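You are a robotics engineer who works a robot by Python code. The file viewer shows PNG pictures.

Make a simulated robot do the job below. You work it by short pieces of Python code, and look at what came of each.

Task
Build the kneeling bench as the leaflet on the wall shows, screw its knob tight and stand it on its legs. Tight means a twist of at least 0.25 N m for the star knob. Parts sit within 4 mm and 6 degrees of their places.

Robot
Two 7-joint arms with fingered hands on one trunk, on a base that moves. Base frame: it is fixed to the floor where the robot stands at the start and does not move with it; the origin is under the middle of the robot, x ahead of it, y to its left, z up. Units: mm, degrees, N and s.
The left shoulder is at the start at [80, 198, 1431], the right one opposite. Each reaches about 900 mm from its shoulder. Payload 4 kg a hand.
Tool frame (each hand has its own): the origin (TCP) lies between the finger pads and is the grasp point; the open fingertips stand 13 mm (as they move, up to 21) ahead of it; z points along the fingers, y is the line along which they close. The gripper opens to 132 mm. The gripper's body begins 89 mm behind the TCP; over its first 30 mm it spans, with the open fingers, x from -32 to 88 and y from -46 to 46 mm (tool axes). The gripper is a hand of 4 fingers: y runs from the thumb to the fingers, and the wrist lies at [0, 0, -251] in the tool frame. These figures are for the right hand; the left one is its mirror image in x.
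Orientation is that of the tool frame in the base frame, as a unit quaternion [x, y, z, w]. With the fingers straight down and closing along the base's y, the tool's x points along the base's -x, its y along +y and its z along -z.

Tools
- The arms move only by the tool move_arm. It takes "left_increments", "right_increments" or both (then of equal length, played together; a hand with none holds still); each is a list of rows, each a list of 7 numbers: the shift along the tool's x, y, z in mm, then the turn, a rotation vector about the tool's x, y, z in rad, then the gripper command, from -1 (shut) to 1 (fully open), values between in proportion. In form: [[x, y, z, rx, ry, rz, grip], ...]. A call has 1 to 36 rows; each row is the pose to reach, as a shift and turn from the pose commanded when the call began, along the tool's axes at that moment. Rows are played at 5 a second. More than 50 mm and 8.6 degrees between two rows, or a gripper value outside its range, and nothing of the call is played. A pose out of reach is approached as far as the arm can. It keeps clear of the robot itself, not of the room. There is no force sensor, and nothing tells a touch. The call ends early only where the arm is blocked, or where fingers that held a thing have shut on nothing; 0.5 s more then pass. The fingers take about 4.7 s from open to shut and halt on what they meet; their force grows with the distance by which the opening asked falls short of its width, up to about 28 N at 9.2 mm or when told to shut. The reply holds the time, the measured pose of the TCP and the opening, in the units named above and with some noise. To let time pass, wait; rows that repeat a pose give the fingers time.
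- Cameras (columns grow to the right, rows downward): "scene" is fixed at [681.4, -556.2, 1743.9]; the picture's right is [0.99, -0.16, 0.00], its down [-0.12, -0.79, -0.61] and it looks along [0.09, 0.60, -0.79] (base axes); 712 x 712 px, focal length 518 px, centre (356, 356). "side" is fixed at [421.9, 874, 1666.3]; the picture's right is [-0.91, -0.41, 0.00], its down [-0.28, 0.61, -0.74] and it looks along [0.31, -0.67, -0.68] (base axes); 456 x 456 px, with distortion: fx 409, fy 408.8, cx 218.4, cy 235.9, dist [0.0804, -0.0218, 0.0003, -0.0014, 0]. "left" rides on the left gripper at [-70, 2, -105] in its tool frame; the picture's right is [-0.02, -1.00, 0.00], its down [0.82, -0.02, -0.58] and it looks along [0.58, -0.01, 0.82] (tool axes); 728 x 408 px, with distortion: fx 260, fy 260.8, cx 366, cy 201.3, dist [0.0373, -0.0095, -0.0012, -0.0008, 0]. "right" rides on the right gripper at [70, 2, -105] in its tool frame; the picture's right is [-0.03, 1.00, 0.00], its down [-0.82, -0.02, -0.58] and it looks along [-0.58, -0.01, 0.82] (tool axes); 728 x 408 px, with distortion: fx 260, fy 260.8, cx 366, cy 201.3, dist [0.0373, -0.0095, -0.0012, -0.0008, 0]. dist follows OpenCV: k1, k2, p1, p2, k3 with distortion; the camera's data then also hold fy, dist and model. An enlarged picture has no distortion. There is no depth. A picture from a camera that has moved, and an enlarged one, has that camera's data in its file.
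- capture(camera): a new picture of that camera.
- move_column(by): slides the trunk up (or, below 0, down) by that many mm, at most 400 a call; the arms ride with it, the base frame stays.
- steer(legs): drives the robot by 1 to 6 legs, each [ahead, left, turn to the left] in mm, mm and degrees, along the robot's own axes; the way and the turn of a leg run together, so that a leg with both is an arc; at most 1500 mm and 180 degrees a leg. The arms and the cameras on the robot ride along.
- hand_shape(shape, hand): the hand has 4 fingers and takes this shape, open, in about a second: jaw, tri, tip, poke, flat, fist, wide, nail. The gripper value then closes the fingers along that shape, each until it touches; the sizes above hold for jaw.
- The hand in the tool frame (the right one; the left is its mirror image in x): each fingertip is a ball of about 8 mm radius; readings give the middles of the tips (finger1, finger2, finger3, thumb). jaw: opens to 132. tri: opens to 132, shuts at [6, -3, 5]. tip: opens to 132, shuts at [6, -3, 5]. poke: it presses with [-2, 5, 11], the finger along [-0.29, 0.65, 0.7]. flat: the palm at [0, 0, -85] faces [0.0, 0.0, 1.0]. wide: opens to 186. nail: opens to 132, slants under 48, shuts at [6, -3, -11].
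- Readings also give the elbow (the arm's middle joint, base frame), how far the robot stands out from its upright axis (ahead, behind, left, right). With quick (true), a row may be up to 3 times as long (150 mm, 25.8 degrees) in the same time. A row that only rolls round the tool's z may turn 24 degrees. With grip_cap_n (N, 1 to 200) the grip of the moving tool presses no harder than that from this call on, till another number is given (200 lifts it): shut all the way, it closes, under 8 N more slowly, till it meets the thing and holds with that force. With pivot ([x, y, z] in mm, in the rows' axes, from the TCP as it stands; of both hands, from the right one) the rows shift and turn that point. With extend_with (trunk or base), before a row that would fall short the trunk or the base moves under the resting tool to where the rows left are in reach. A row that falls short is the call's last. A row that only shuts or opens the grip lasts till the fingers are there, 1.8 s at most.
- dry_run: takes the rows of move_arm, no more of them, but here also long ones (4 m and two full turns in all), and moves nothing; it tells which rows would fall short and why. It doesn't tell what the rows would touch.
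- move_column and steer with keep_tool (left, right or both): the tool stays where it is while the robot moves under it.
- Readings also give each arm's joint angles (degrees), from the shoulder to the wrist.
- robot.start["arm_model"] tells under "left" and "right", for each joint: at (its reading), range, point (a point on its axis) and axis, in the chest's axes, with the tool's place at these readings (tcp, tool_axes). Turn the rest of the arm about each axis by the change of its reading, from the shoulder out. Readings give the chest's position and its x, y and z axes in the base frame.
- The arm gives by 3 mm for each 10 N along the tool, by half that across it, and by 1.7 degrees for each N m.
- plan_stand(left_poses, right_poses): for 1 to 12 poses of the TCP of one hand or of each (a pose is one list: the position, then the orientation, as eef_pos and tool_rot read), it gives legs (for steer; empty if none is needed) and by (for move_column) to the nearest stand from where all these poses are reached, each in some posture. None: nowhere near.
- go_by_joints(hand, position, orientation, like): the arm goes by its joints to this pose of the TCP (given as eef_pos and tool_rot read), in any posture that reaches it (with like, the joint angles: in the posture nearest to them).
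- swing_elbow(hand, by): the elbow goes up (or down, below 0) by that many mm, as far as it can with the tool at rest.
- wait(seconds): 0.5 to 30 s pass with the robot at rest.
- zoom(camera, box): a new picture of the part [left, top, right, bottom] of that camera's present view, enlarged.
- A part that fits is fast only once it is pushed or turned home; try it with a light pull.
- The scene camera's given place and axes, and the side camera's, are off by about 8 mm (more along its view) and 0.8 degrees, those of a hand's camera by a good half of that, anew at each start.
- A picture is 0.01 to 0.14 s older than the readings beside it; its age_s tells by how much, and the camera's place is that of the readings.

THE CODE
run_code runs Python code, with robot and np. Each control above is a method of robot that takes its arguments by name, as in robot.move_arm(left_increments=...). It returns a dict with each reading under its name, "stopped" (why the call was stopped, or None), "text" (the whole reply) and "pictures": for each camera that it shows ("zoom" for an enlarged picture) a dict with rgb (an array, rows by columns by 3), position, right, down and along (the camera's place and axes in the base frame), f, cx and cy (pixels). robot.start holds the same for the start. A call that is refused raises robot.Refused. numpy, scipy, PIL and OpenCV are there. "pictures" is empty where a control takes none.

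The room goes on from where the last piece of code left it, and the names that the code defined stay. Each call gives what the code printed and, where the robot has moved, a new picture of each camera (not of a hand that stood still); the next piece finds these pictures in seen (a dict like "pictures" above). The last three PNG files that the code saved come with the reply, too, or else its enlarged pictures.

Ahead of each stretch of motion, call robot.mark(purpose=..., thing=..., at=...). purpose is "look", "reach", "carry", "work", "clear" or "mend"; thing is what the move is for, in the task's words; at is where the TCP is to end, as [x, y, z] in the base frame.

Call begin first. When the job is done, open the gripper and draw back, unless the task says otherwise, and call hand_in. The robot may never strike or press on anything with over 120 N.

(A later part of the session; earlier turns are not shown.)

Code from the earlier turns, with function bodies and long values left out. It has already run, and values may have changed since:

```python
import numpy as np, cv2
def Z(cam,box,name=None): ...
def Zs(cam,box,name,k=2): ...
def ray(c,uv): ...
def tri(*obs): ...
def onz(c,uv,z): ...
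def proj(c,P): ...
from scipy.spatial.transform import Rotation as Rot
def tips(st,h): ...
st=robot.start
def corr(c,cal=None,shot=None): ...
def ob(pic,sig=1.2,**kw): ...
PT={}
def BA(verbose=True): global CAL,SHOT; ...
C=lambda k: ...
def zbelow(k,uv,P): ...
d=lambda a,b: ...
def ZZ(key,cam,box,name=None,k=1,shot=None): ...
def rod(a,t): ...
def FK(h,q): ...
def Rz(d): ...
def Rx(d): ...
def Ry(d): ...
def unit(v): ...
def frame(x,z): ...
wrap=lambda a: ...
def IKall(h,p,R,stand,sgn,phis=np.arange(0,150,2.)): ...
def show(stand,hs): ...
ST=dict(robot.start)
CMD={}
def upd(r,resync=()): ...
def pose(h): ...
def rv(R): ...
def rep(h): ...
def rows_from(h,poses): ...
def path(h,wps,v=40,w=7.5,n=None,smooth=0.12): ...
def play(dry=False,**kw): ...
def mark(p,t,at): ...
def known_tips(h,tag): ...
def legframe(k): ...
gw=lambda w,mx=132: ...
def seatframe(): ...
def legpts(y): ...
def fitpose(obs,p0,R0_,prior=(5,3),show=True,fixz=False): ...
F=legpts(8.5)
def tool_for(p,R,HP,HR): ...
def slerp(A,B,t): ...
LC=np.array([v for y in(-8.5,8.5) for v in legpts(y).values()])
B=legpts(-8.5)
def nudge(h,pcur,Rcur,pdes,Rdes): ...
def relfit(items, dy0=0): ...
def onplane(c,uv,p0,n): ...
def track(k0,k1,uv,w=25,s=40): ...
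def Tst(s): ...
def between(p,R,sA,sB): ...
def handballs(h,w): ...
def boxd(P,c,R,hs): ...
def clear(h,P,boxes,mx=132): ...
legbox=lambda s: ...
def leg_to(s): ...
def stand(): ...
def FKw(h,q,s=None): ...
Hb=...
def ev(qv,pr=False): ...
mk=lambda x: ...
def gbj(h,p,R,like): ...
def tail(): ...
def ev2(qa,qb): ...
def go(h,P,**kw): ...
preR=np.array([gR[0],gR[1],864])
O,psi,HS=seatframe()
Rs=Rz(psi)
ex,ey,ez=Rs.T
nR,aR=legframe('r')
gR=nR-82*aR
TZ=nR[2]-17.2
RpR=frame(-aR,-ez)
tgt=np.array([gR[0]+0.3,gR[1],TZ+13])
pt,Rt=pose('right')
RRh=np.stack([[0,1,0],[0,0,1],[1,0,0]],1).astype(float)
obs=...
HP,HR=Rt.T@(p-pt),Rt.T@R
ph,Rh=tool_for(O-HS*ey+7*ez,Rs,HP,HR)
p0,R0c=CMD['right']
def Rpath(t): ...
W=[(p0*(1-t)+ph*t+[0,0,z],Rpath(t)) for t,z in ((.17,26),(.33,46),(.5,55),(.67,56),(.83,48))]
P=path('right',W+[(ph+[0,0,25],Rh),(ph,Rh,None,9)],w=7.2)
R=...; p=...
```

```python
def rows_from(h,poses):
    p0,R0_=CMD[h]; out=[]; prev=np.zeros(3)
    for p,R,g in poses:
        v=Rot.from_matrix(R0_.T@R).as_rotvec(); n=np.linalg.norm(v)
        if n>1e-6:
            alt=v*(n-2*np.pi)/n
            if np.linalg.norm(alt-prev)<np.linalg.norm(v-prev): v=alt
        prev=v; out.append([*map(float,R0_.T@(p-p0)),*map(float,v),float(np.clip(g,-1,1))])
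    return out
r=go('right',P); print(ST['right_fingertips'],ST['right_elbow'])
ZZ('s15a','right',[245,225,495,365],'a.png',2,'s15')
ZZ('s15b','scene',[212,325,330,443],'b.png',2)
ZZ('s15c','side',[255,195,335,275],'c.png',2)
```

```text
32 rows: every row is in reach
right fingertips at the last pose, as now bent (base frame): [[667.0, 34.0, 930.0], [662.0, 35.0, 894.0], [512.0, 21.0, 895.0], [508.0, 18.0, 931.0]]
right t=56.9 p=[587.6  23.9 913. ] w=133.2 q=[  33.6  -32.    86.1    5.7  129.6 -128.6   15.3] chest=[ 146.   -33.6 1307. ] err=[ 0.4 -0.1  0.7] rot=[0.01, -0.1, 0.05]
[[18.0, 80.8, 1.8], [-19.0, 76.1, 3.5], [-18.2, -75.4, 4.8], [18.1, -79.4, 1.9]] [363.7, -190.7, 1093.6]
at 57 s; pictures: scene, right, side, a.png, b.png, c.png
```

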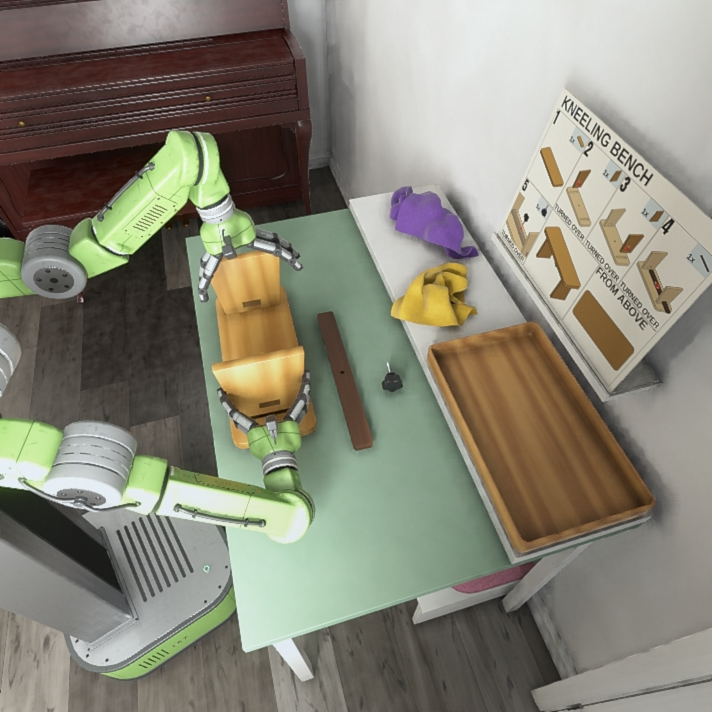

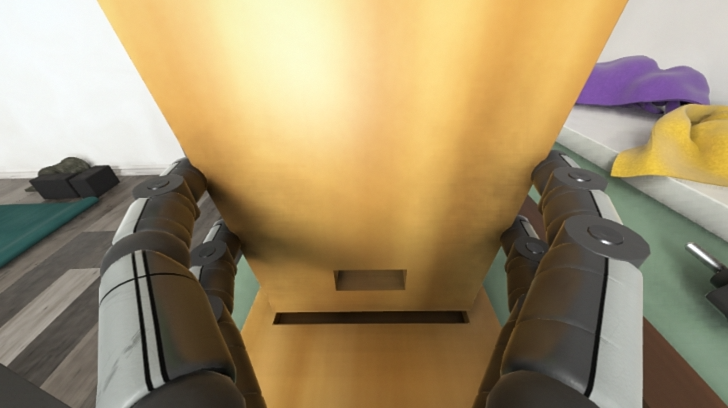

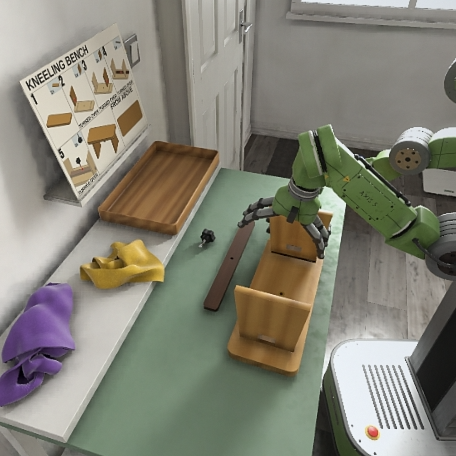

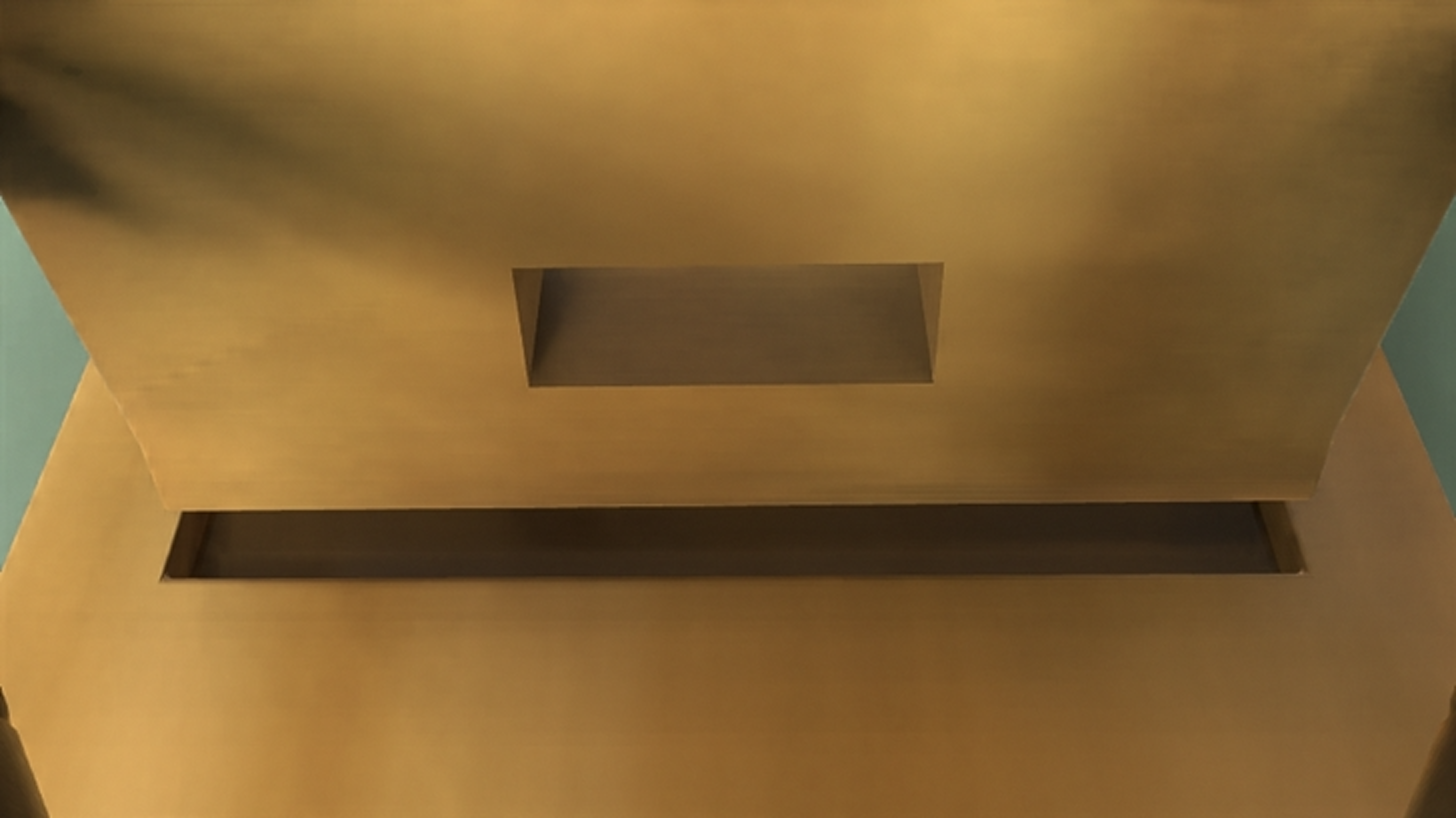

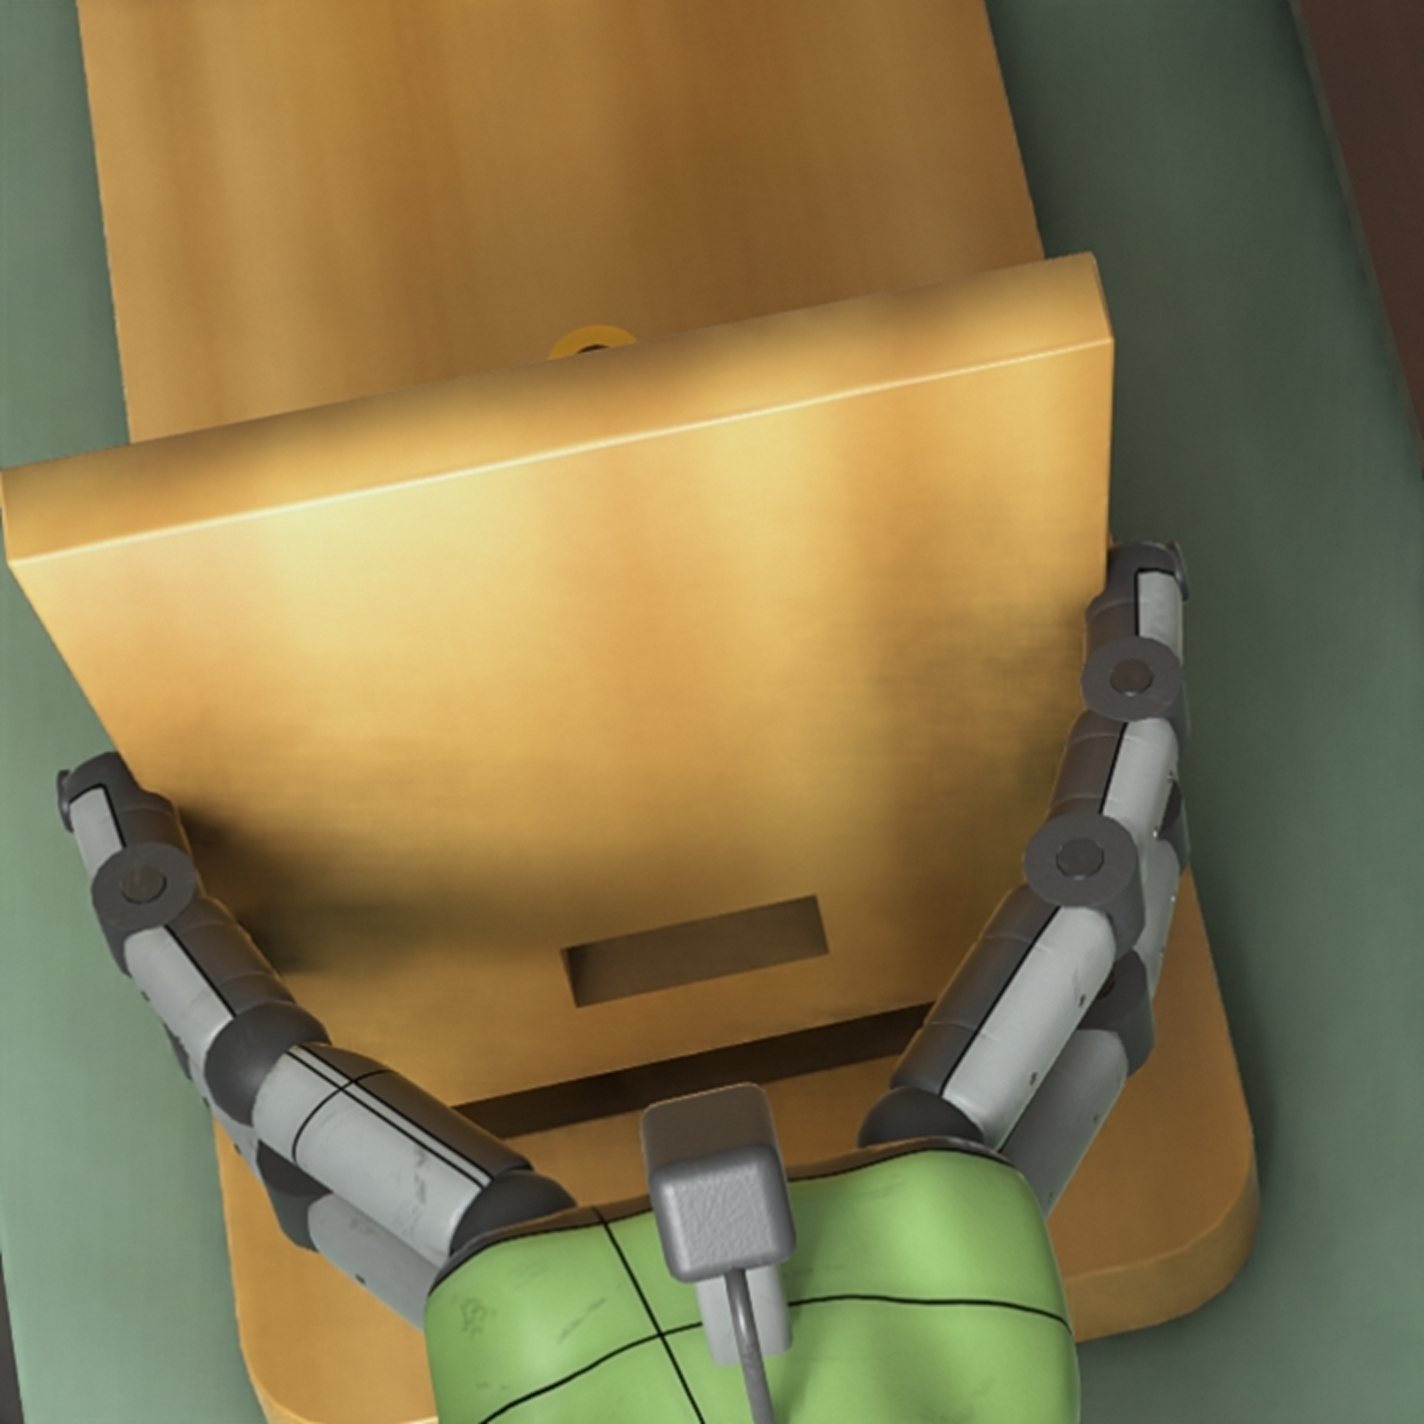

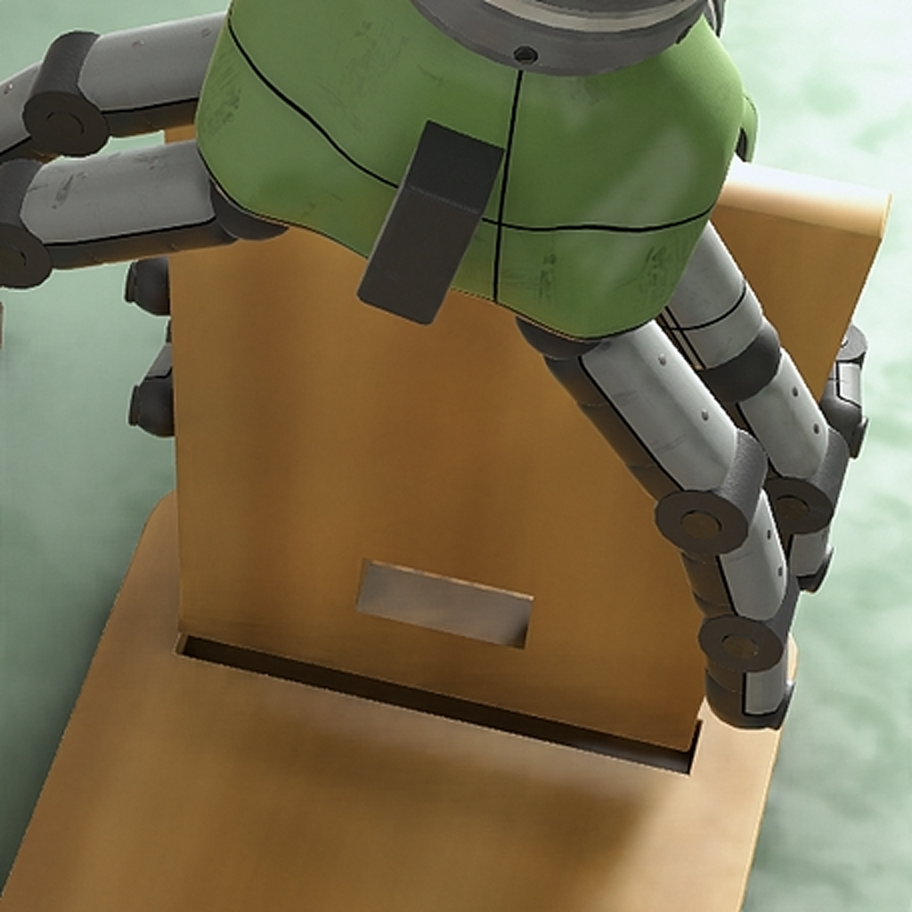

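```python
x=relfit([('s15a',(169,512.5),(158,581),[-64.5,-8.6,0],[-65.6,-9.6,0]),('s15a',(1312,501),(1309,575),[64.5,-8.6,0],[65.6,-9.6,0]),
 ('s15c',(177,632),(174,654),[64.5,8.6,0],[65.5,9.6,0]),('s15c',(691,753),(691,775),[-64.5,8.6,0],[-65.5,9.6,0])],-HS)
ob('s15a',2,Rfo=(160,580),Rbo=(1307,574)); BA(False); O,psi,HS=seatframe(); Rs=Rz(psi); ex,ey,ez=Rs.T
obs=[('s15a',B['nm'],(169,512.5),2),('s15a',B['np_'],(1312,501),2),('s15a',B['lm'],(528.5,387.5),1.5),('s15a',B['lp'],(933,382.5),1.5),('s15a',B['um'],(512,268),1.5),('s15a',B['up'],(943.5,262),1.5),
('s15b',B['lm'],(576,1007.5),1.5),('s15b',B['lp'],(830,952),1.5),('s15b',B['um'],(559,949),1.5),('s15b',B['up'],(816,894.5),1.5),('s15b',B['wm'],(10,565),2),('s15b',B['wp'],(1114,339),2),('s15b',F['wp'],(1092,251),2),
('s15c',F['lp'],(357,609),2),('s15c',F['lm'],(526,648),2),('s15c',F['up'],(361,558),2),('s15c',F['um'],(533,597),2),('s15c',B['wm'],(892,194),2)]
pt,Rt=pose('right')
p,R=fitpose(obs,pt+Rt@HP,Rt@HR)
print('leg in slot frame',np.round(Rs.T@(p-(O-HS*ey)),2).tolist(),np.round(rv(Rs.T@R),2).tolist())
```

```text
dx dy dz ry rz [0.79, 2.28, 8.61, -0.34, 0.02] [-2.2  0.   0.6 -0.2 -0.7  0.6 -3.1  0.8]
res [-2.7 -0.1  0.1 -0.3  0.9 -0.9 -0.6 -0.8  0.8  0.8 -0.6  0.9  1.4 -0.2 -0.5  0.4  1.5  0.  -0.  -0.2 -0.7 -0.6 -1.  -0.  -0.7  0.9 -0.9  0.5 -1.4
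  0.1  0.8 -0.2 -0.2 -0.5 -1.2 -0.3]
leg in slot frame [0.82, 1.96, 8.51] [-0.05, 0.03, 0.21]
at 57 s; pictures: none, as the robot has not moved
```

```python
pc,Rc=CMD['right']; HP,HR=Rt.T@(p-pt),Rt.T@R
r=play(right=path('right',[(pc+Rs@[-0.8,-2.1,-6.5],Rz(-0.12)@Rc)],v=3.5))
ZZ('s16a','right',[245,225,495,365],'a.png',2,'s16')
ZZ('s16c','side',[262,222,324,284],'c.png',3)
```

```text
right t=57.7 p=[586.7  22.3 906.3] w=133.2 q=[  34.1  -31.4   84.6    6.4  129.7 -129.1   15.3] chest=[ 146.2  -34.8 1304.6] err=[0.1 0.5 0.5] rot=[0.07, -0.04, 0.12]
at 58 s; pictures: scene, right, side, a.png, c.png
```

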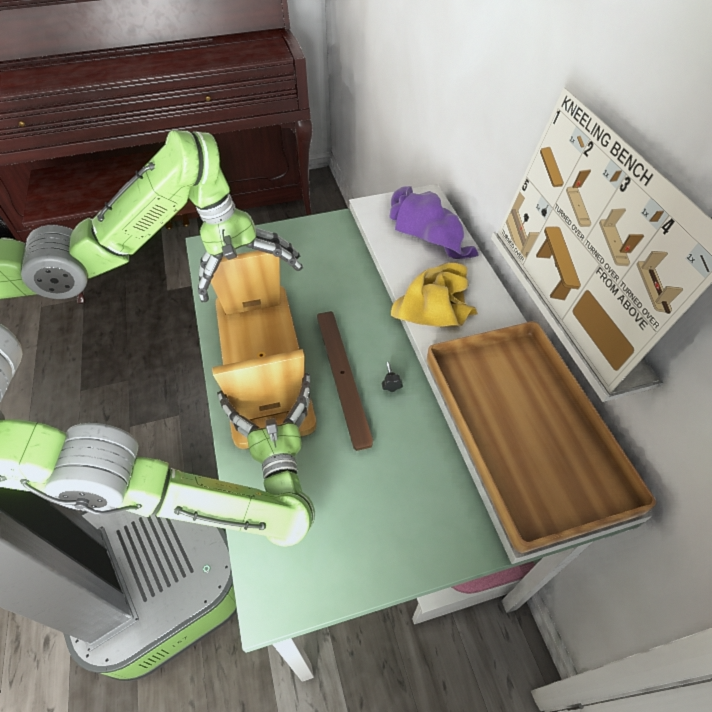

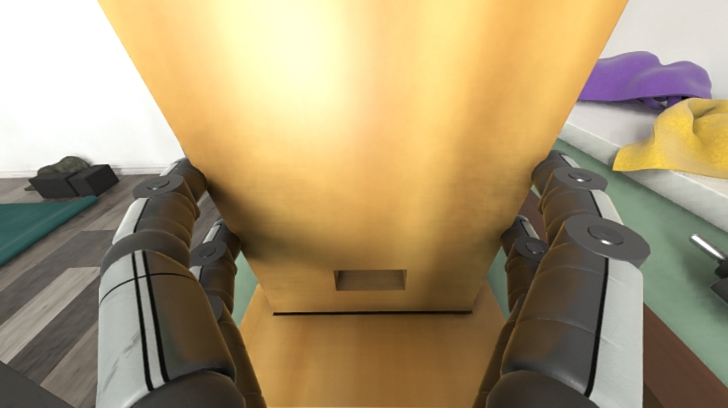

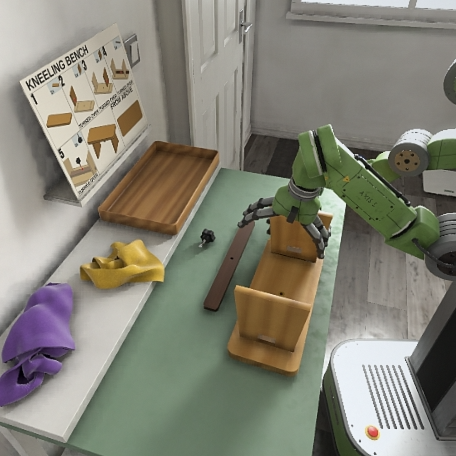

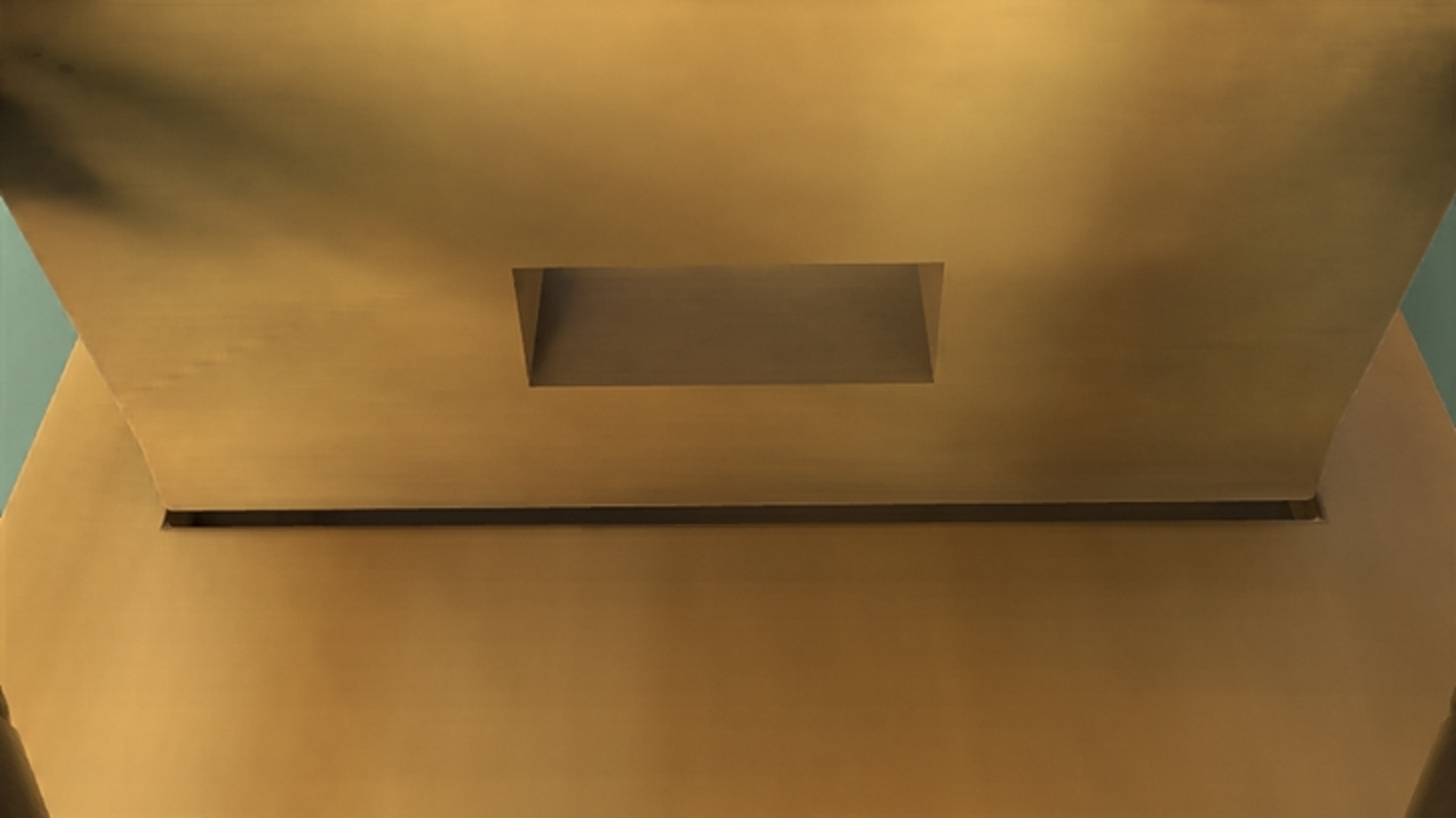

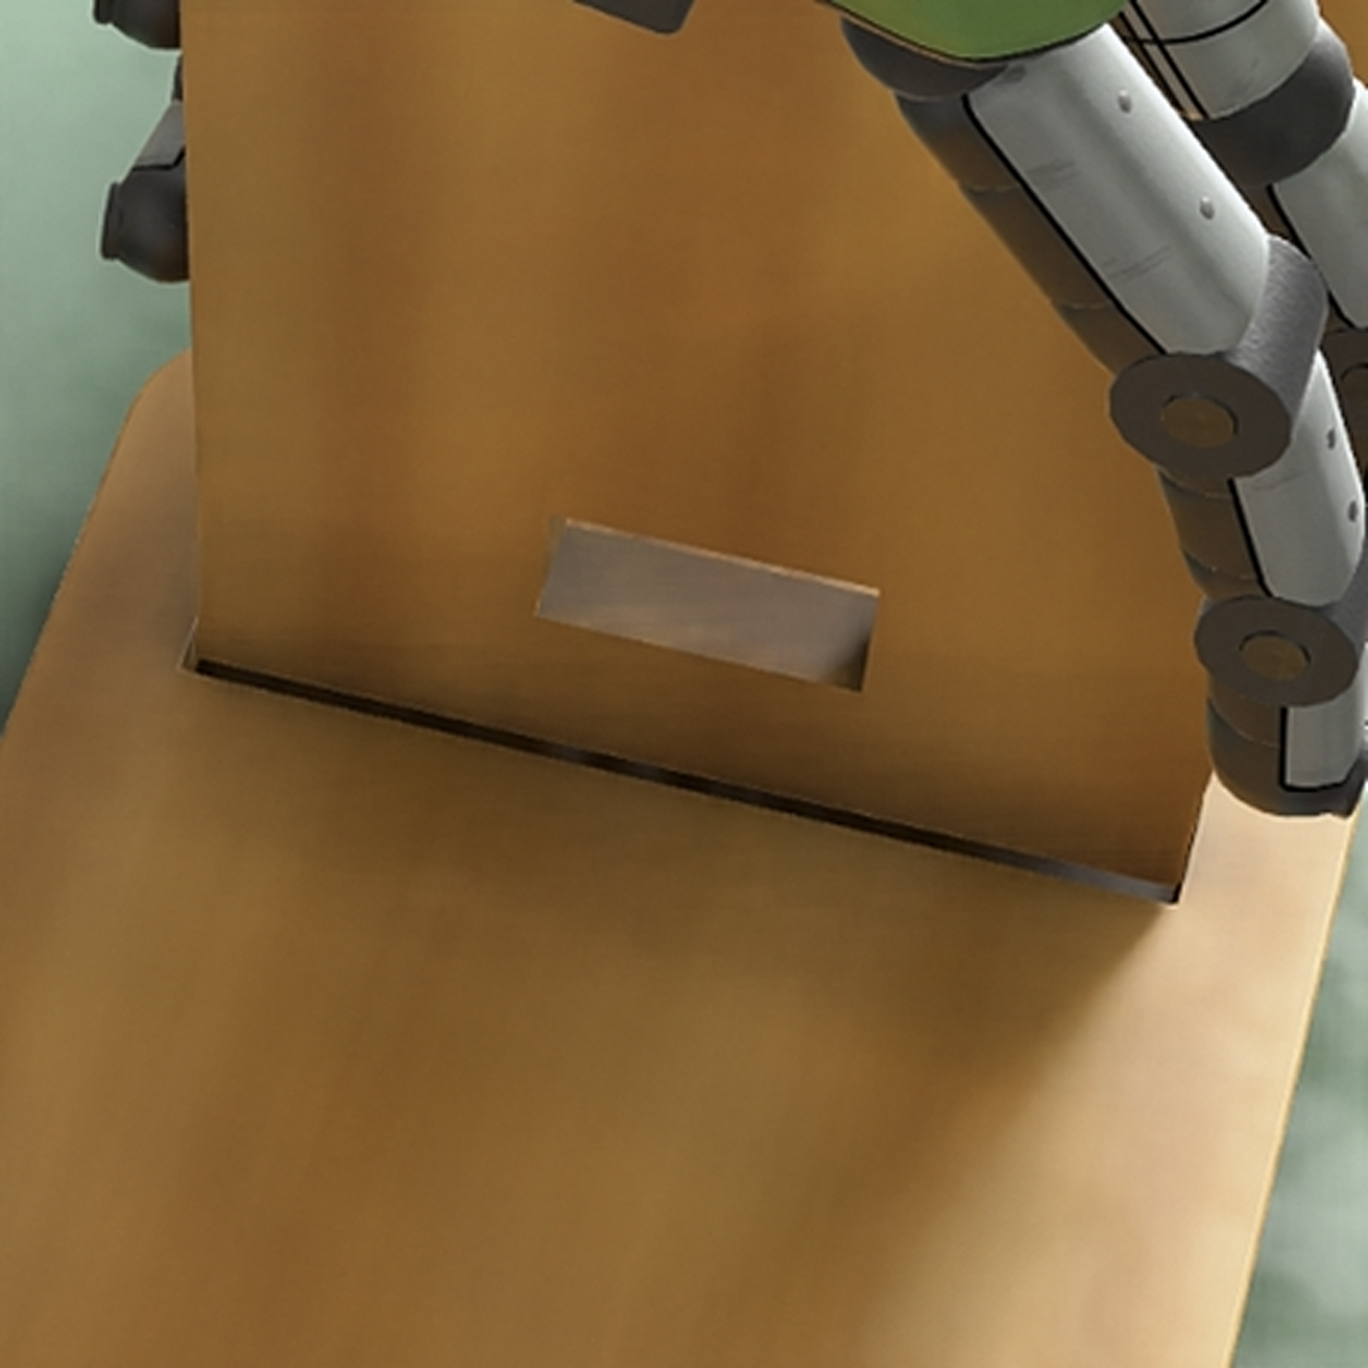

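```python
x=relfit([('s16a',(168,512.5),(159,531),[-64.5,-8.6,0],[-65.6,-9.6,0]),('s16a',(1314,501),(1328,523),[64.5,-8.6,0],[65.6,-9.6,0]),
 ('s16c',(193,657),(178,669),[64.5,8.6,0],[65.5,9.6,0]),('s16c',(1178,888),(1177,906),[-64.5,8.6,0],[-65.5,9.6,0])],-HS)
if np.abs(x[:2]).max()<1:
    pc,Rc=CMD['right']; p1=pc+Rs@[-x[0],-x[1],-0.8]
    r=play(right=path('right',[(p1,Rc,None,1.2),(p1-(x[2]+8.2+4.5-0.8)*ez,None)],v=2.5))
    ZZ('s17a','right',[245,225,495,365],'a.png',2,'s17')
    ZZ('s17b','scene',[212,325,330,443],'b.png',2)
```

```text
dx dy dz ry rz [-0.39, 0.19, 2.04, -0.05, 0.17] [-3.9  0.1  0.5 -0.1 -2.2  0.1 -1.9  0.8]
right t=59.7 p=[587.6  22.4 894.9] w=130.8 q=[  34.   -28.7   81.     5.8  129.3 -128.8   13.8] chest=[ 144.9  -34.9 1303.8] err=[0.6 0.7 3.8] rot=[0.13, -0.09, 0.06]
at 60 s; pictures: scene, right, side, a.png, b.png
```

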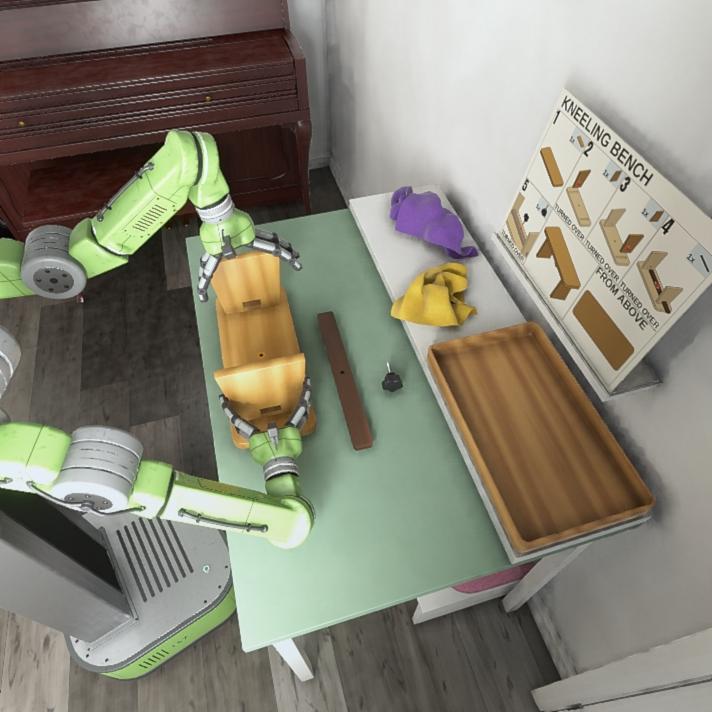

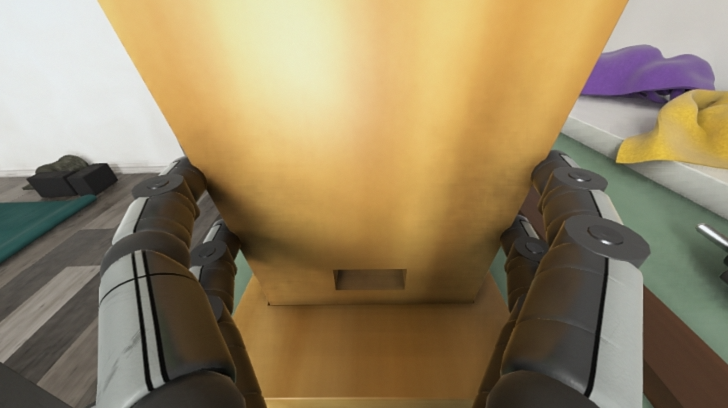

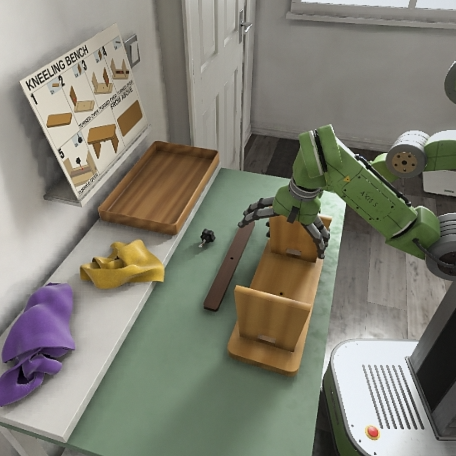

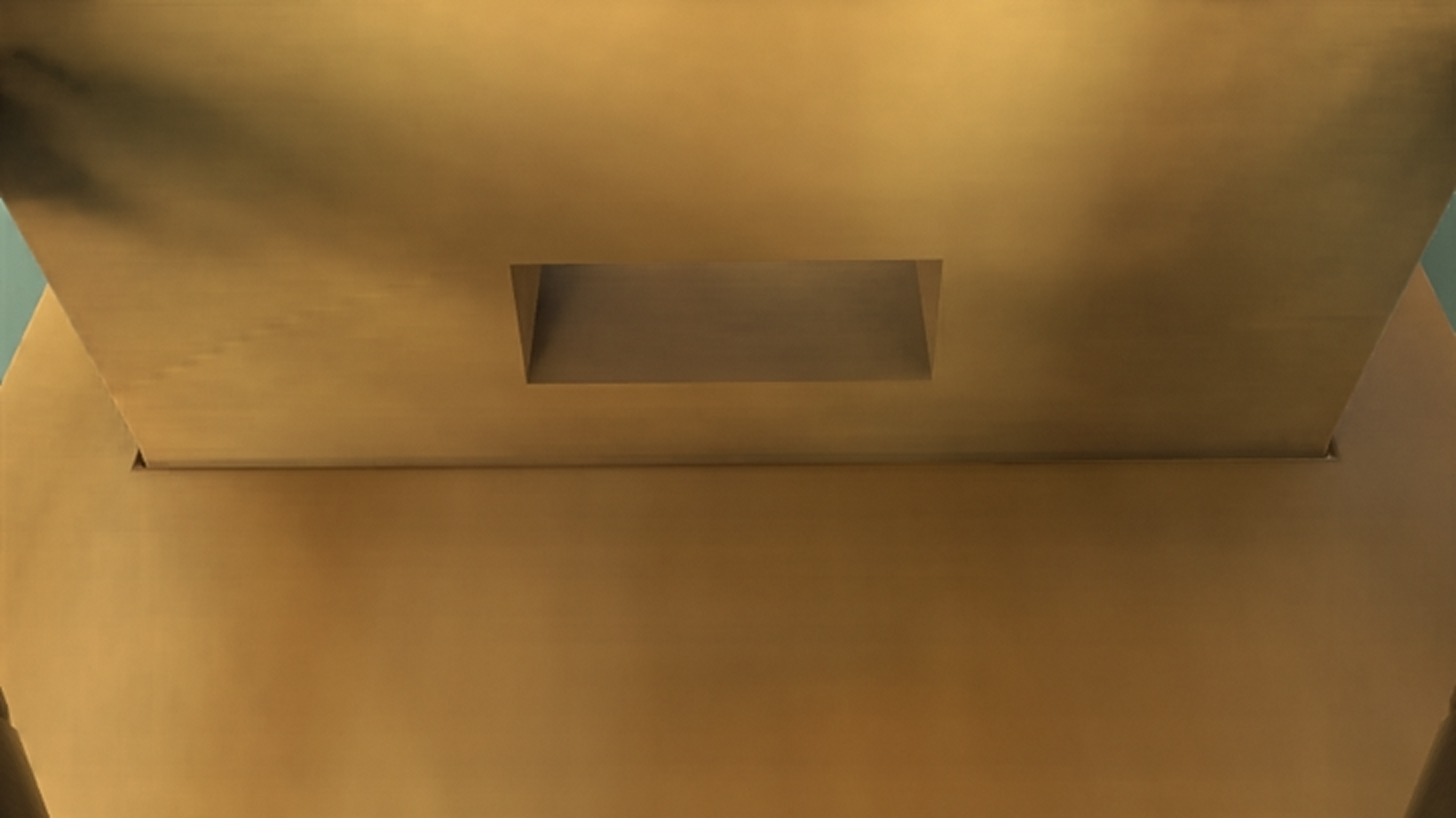

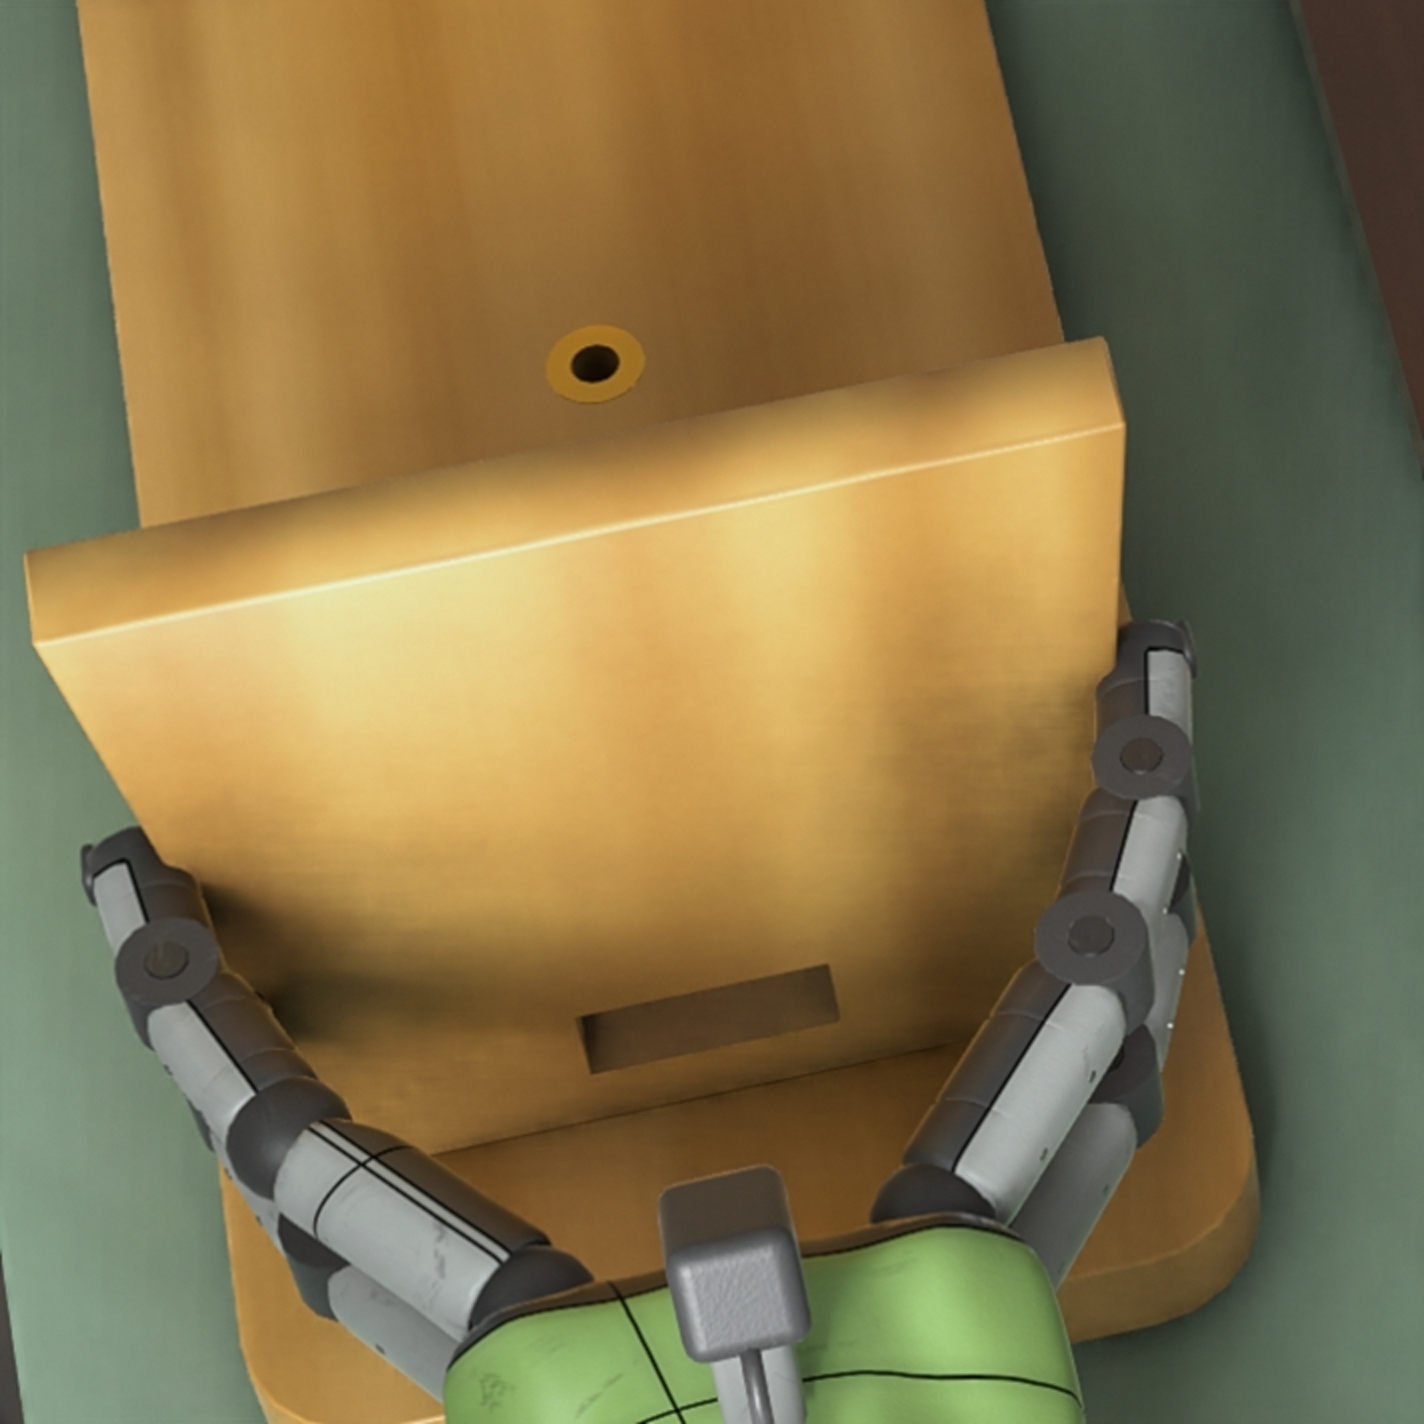

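```python
obs=[('s17a',B['lm'],(526.5,383.5),1.5),('s17a',B['lp'],(931.5,379.5),1.5),('s17a',B['um'],(510,264.5),1.5),('s17a',B['up'],(942.5,259),1.5),
('s17b',B['lm'],(591,1074.5),1.5),('s17b',B['lp'],(841,1020),1.5),('s17b',B['um'],(574,1018),1.5),('s17b',B['up'],(828,963.5),1.5),('s17b',B['wm'],(35,646),2),('s17b',B['wp'],(1126,424),2),('s17b',F['wp'],(1104,336),2),('s17b',F['wm'],(25,552),2)]
pt,Rt=pose('right'); pRleg,RRleg=p,R=fitpose(obs,pt+Rt@HP,Rt@HR)
print('leg in slot frame',np.round(Rs.T@(p-(O-HS*ey)),2).tolist(),np.round(rv(Rs.T@R),2).tolist())
ob('s13b',3,bh=(1105,601)); BA(False); O,psi,HS=seatframe(); Rs=Rz(psi); ex,ey,ez=Rs.T
bz=PT['bh'][2]; bp=np.array([onz(C('knob_sc'),uv,bz) for uv in [(58,50),(63,41),(124,29),(134,35),(322,650),(317,666),(243,682),(230,671)]])
eb=unit(bp[:4].mean(0)-bp[4:].mean(0)); Rb=np.stack([np.cross(eb,ez),eb,ez],1); print(PT['bh'],np.degrees(np.arctan2(-eb[0],eb[1])),TZ); print((bp-PT['bh'])@Rb)
print([(onz(C('s13a'),uv,bz)-PT['bh'])@Rb for uv in [(713,794),(826,799),(838,808),(699,812)]])
print([(onz(C('s13b'),uv,bz)-PT['bh'])@Rb for uv in [(1016,5),(945,810),(1399,5),(1200,810)]])
print([(onz(C('s12b'),uv,bz)-PT['bh'])@Rb for uv in [(304,3),(375,556),(390,574),(460,582),(470,566),(428,3)]])
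pl=np.array(st['left_eef_pos'])
for uv in [(579,65),(555,148),(525,45),(95,125),(135,203),(98,97)]: print(onplane(C('fL_sc'),uv,pl,np.array([0,1.,0]))-pl,onplane(C('fL_sc'),uv,pl-[0,10,0],np.array([0,1.,0]))-pl)
```

```text
res [-0.3 -1.1 -1.2 -1.4 -0.4 -0.6 -1.6 -0.5  2.1  1.2  1.1  1.8  2.5  1.   1.2  1.3  0.1 -0.9 -0.4 -0.4  0.1  0.6  0.2  0.8]
leg in slot frame [0.48, -1.5, -8.12] [-0.19, 0.14, 0.07]
[745.1 107.8 816.9] 5.343130035838579 801.4380194766086
[[ -20.   176.5    0. ]
 [ -16.3  181.8    0. ]
 [  15.2  182.     0. ]
 [  19.2  176.8    0. ]
 [  19.3 -180.3    0. ]
 [  15.4 -187.     0. ]
 [ -16.3 -186.5    0. ]
 [ -20.3 -180.2    0. ]]
[array([  17.2, -189. ,    0. ]), array([ -13.7, -189.5,    0. ]), array([ -17.5, -185.8,    0. ]), array([  20.5, -180.6,    0. ])]
[array([  20.2, -144.9,    0. ]), array([19.1, 77.6,  0. ]), array([ -19.9, -148.5,    0. ]), array([-20.2,  73.7,   0. ])]
[array([19.5, -3.3,  0. ]), array([ 19.5, 176.1,   0. ]), array([ 13.9, 183.1,   0. ]), array([-16.2, 183.3,   0. ]), array([-21. , 176.1,   0. ]), array([-21.7,  -3.3,   0. ])]
[ 93.4   0.  133.9] [ 96.1 -10.  141. ]
[ 77.5   0.  104.6] [ 80.4 -10.  112.1]
[ 79.9   0.  142.9] [ 82.8 -10.  149.9]
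[-51.3   0.  129.7] [-46.8 -10.  136.8]
[-51.3   0.  100. ] [-46.9 -10.  107.5]
[-46.4   0.  139.4] [-42.1 -10.  146.4]
at 60 s; pictures: none, as the robot has not moved
```

```python
GB=150
gB=PT['bh']-GB*eb-0.3*Rb[:,0]; RpB=frame(eb,-ez)
mark('clear','right leg',CMD['right'][0]-30*ey)
pc,Rc=CMD['right']
r=play(right=[(pc+3.5*ez-0.3*ey,Rc,gw(122,186)),(pc+3.5*ez-0.3*ey,Rc,gw(168,186))])
p0,R0c=CMD['right']; pre=np.array([gB[0],gB[1],850])
P=path('right',[(p0-28*ey+3*ez,R0c,None,16),(p0-62*ey+85*ex+8*ez,slerp(R0c,RpB,.5),gw(120,186)),(pre+[0,0,15],RpB,gw(72,186)),(pre,RpB,gw(62,186),12)])
cl=clear('right',P,[legbox(-1),(O-10.5*ez,Rs,np.array([85,210,10.5]))],186); print(cl)
mark('reach','bar',[gB[0],gB[1],821])
if min(cl[2:])>12:
    r=go('right',P); print(ST['right_fingertips'])
    ZZ('s18a','right',[260,0,480,200],'a.png',2,'s18')
```

```text
right t=61.6 p=[586.6  21.  895.6] w=168.7 q=[  34.2  -29.6   81.3    7.   129.4 -129.    14.5] chest=[ 145.8  -34.2 1302.9] err=[-0.4 -0.4  1. ] rot=[-0.11, 0.02, -0.06]
[4, 17, 25, 30, 24, 28, 31, 34, 37, 40, 43, 49, 45, 40, 37, 37]
16 rows: every row is in reach
right fingertips at the last pose, as now bent (base frame): [[850.0, -15.0, 857.0], [852.0, -51.0, 857.0], [669.0, -68.0, 857.0], [665.0, -31.0, 857.0]]
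right t=65.3 p=[759.3 -41.  851. ] w=54.7 q=[   8.4   -0.5   75.6   17.5   37.1 -113.1   48.4] chest=[ 148.5  -33.1 1300. ] err=[0.5 0.5 1. ] rot=[0.08, -0.08, 0.17]
[[18.0, 36.0, 4.8], [-18.7, 36.2, 4.1], [-18.4, -33.7, 5.5], [19.2, -35.0, 5.0]]
at 65 s; pictures: scene, right, side, a.png
```

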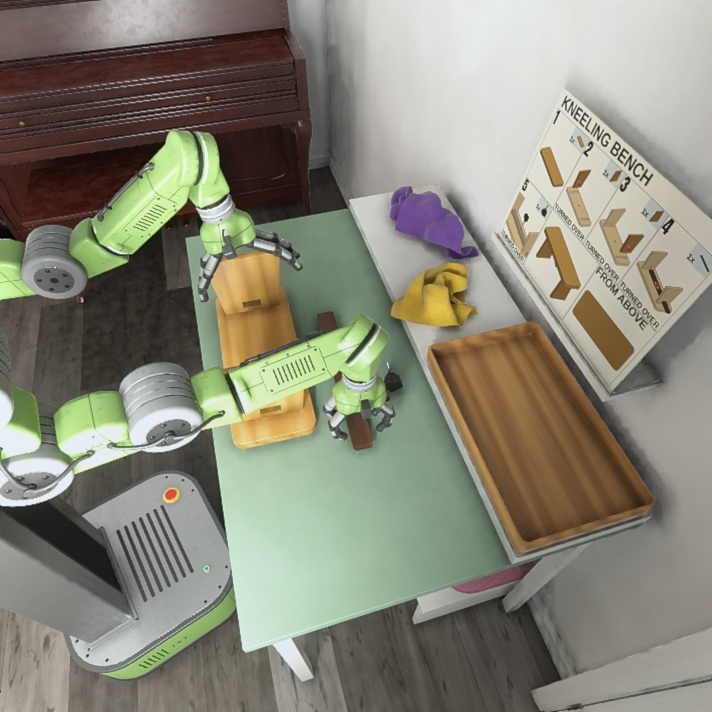

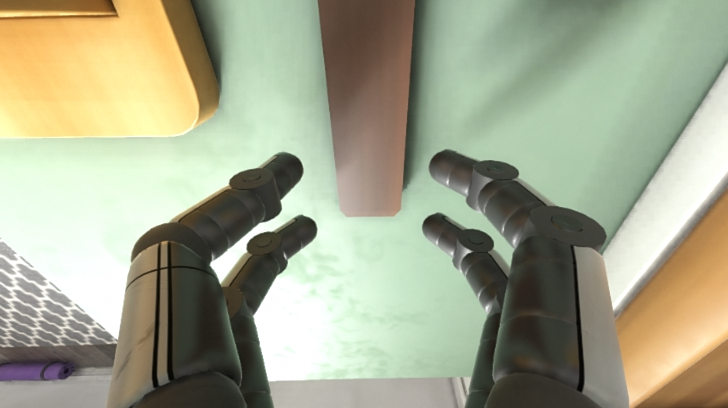

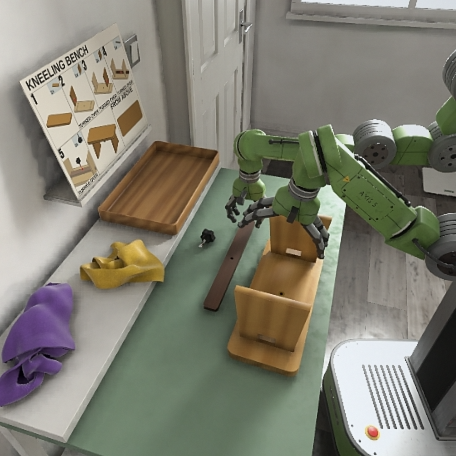

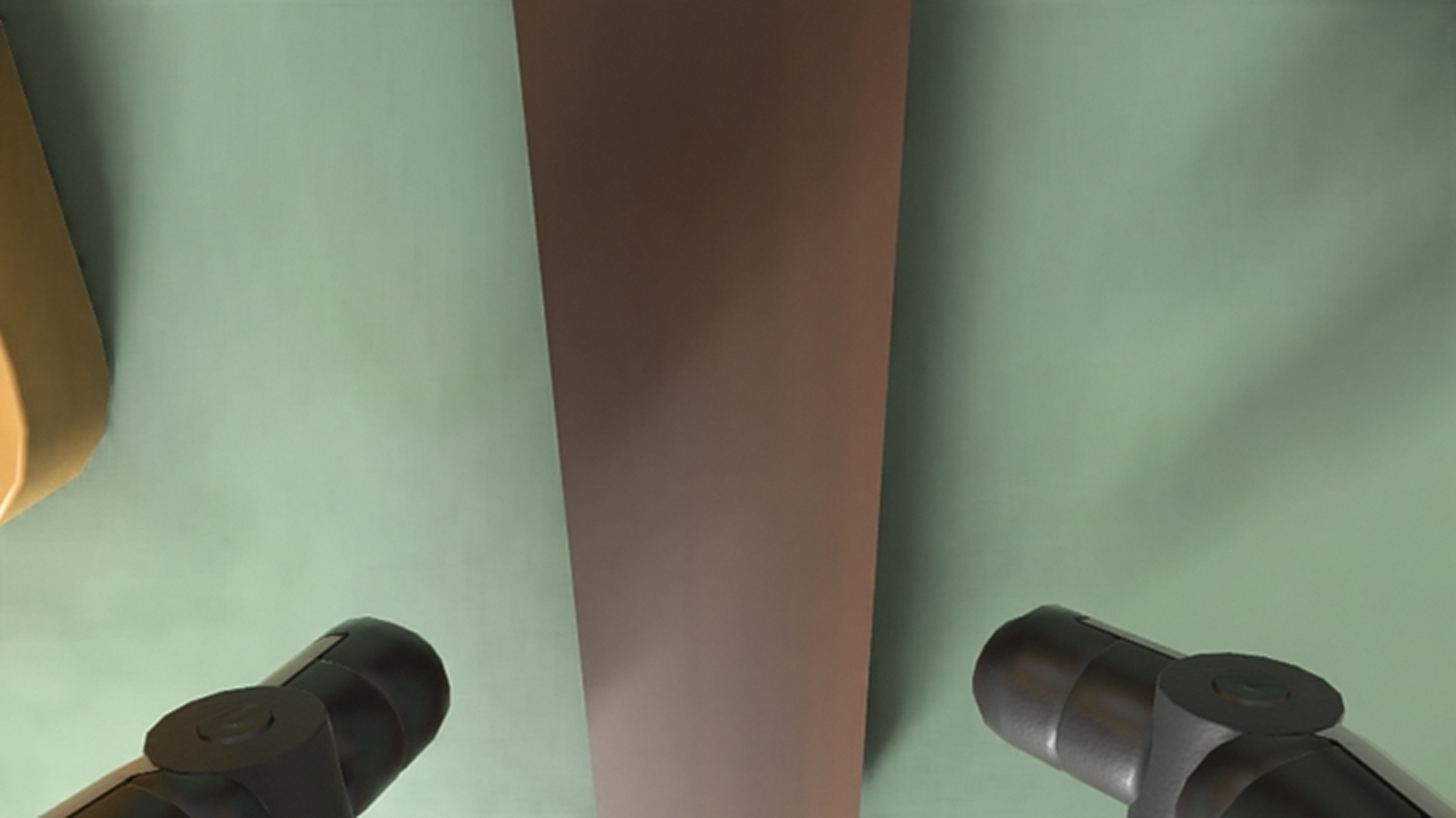

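```python
print([(onz(C('s18a'),uv,bz)-pose('right')[0])@Rb for uv in [(513,3),(597,815),(912,3),(860,815)]])
tgt=np.array([gB[0],gB[1],TZ+13.6])
r=play(right=path('right',[(tgt,RpB)],v=12))
r=play(right=[(tgt,RpB,gw(18,186))]); print(ST['right_fingertips']); print(tips(ST,'right'))
if 30<ST['right_gripper_width']<43:
    mark('carry','bar',O-262*ey+27*ez)
    r=play(right=path('right',[(tgt+[0,0,48],None)],v=12)); print(ST['right_fingertips'])
    ZZ('s19a','scene',[300,290,360,350],'a.png',1)
    ZZ('s19b','side',[190,250,250,310],'b.png',2)
```

```text
[array([-20.9,  80.6, -34.1]), array([-20.9, -18.9, -34.1]), array([ 19.3,  79.6, -34.1]), array([ 19.4, -19.7, -34.1])]
right t=66.7 p=[759.  -40.3 815.5] w=61.8 q=[   8.3    0.7   70.1   18.    34.4 -107.5   45.7] chest=[ 148.4  -33.1 1300. ] err=[0.2 1.2 0.5] rot=[0.08, -0.08, 0.17]
right t=68.0 p=[759.  -40.2 815.3] w=33.9 q=[   8.3    0.6   70.1   18.1   34.3 -107.5   45.6] chest=[ 148.6  -33.2 1300. ] err=[0.2 1.3 0.3] rot=[0.08, -0.08, 0.25]
[[18.1, 25.4, 5.1], [-18.0, 24.8, 5.0], [-18.0, -23.6, 5.1], [19.1, -24.0, 5.0]]
[[782.5 -19.7 810.3]
 [785.4 -55.7 810.3]
 [737.3 -60.4 810.1]
 [733.3 -23.5 810.3]]
right t=69.5 p=[758.7 -42.2 861.7] w=33.9 q=[   8.2   -0.7   78.    16.6   37.8 -115.    49.6] chest=[ 148.5  -33.1 1300. ] err=[-0.1 -0.7 -1.3] rot=[-0.24, -0.09, 0.01]
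[[18.1, 25.4, 5.1], [-18.0, 24.8, 5.0], [-18.0, -23.6, 5.1], [19.1, -24.0, 5.0]]
at 70 s; pictures: scene, right, side, a.png, b.png
```

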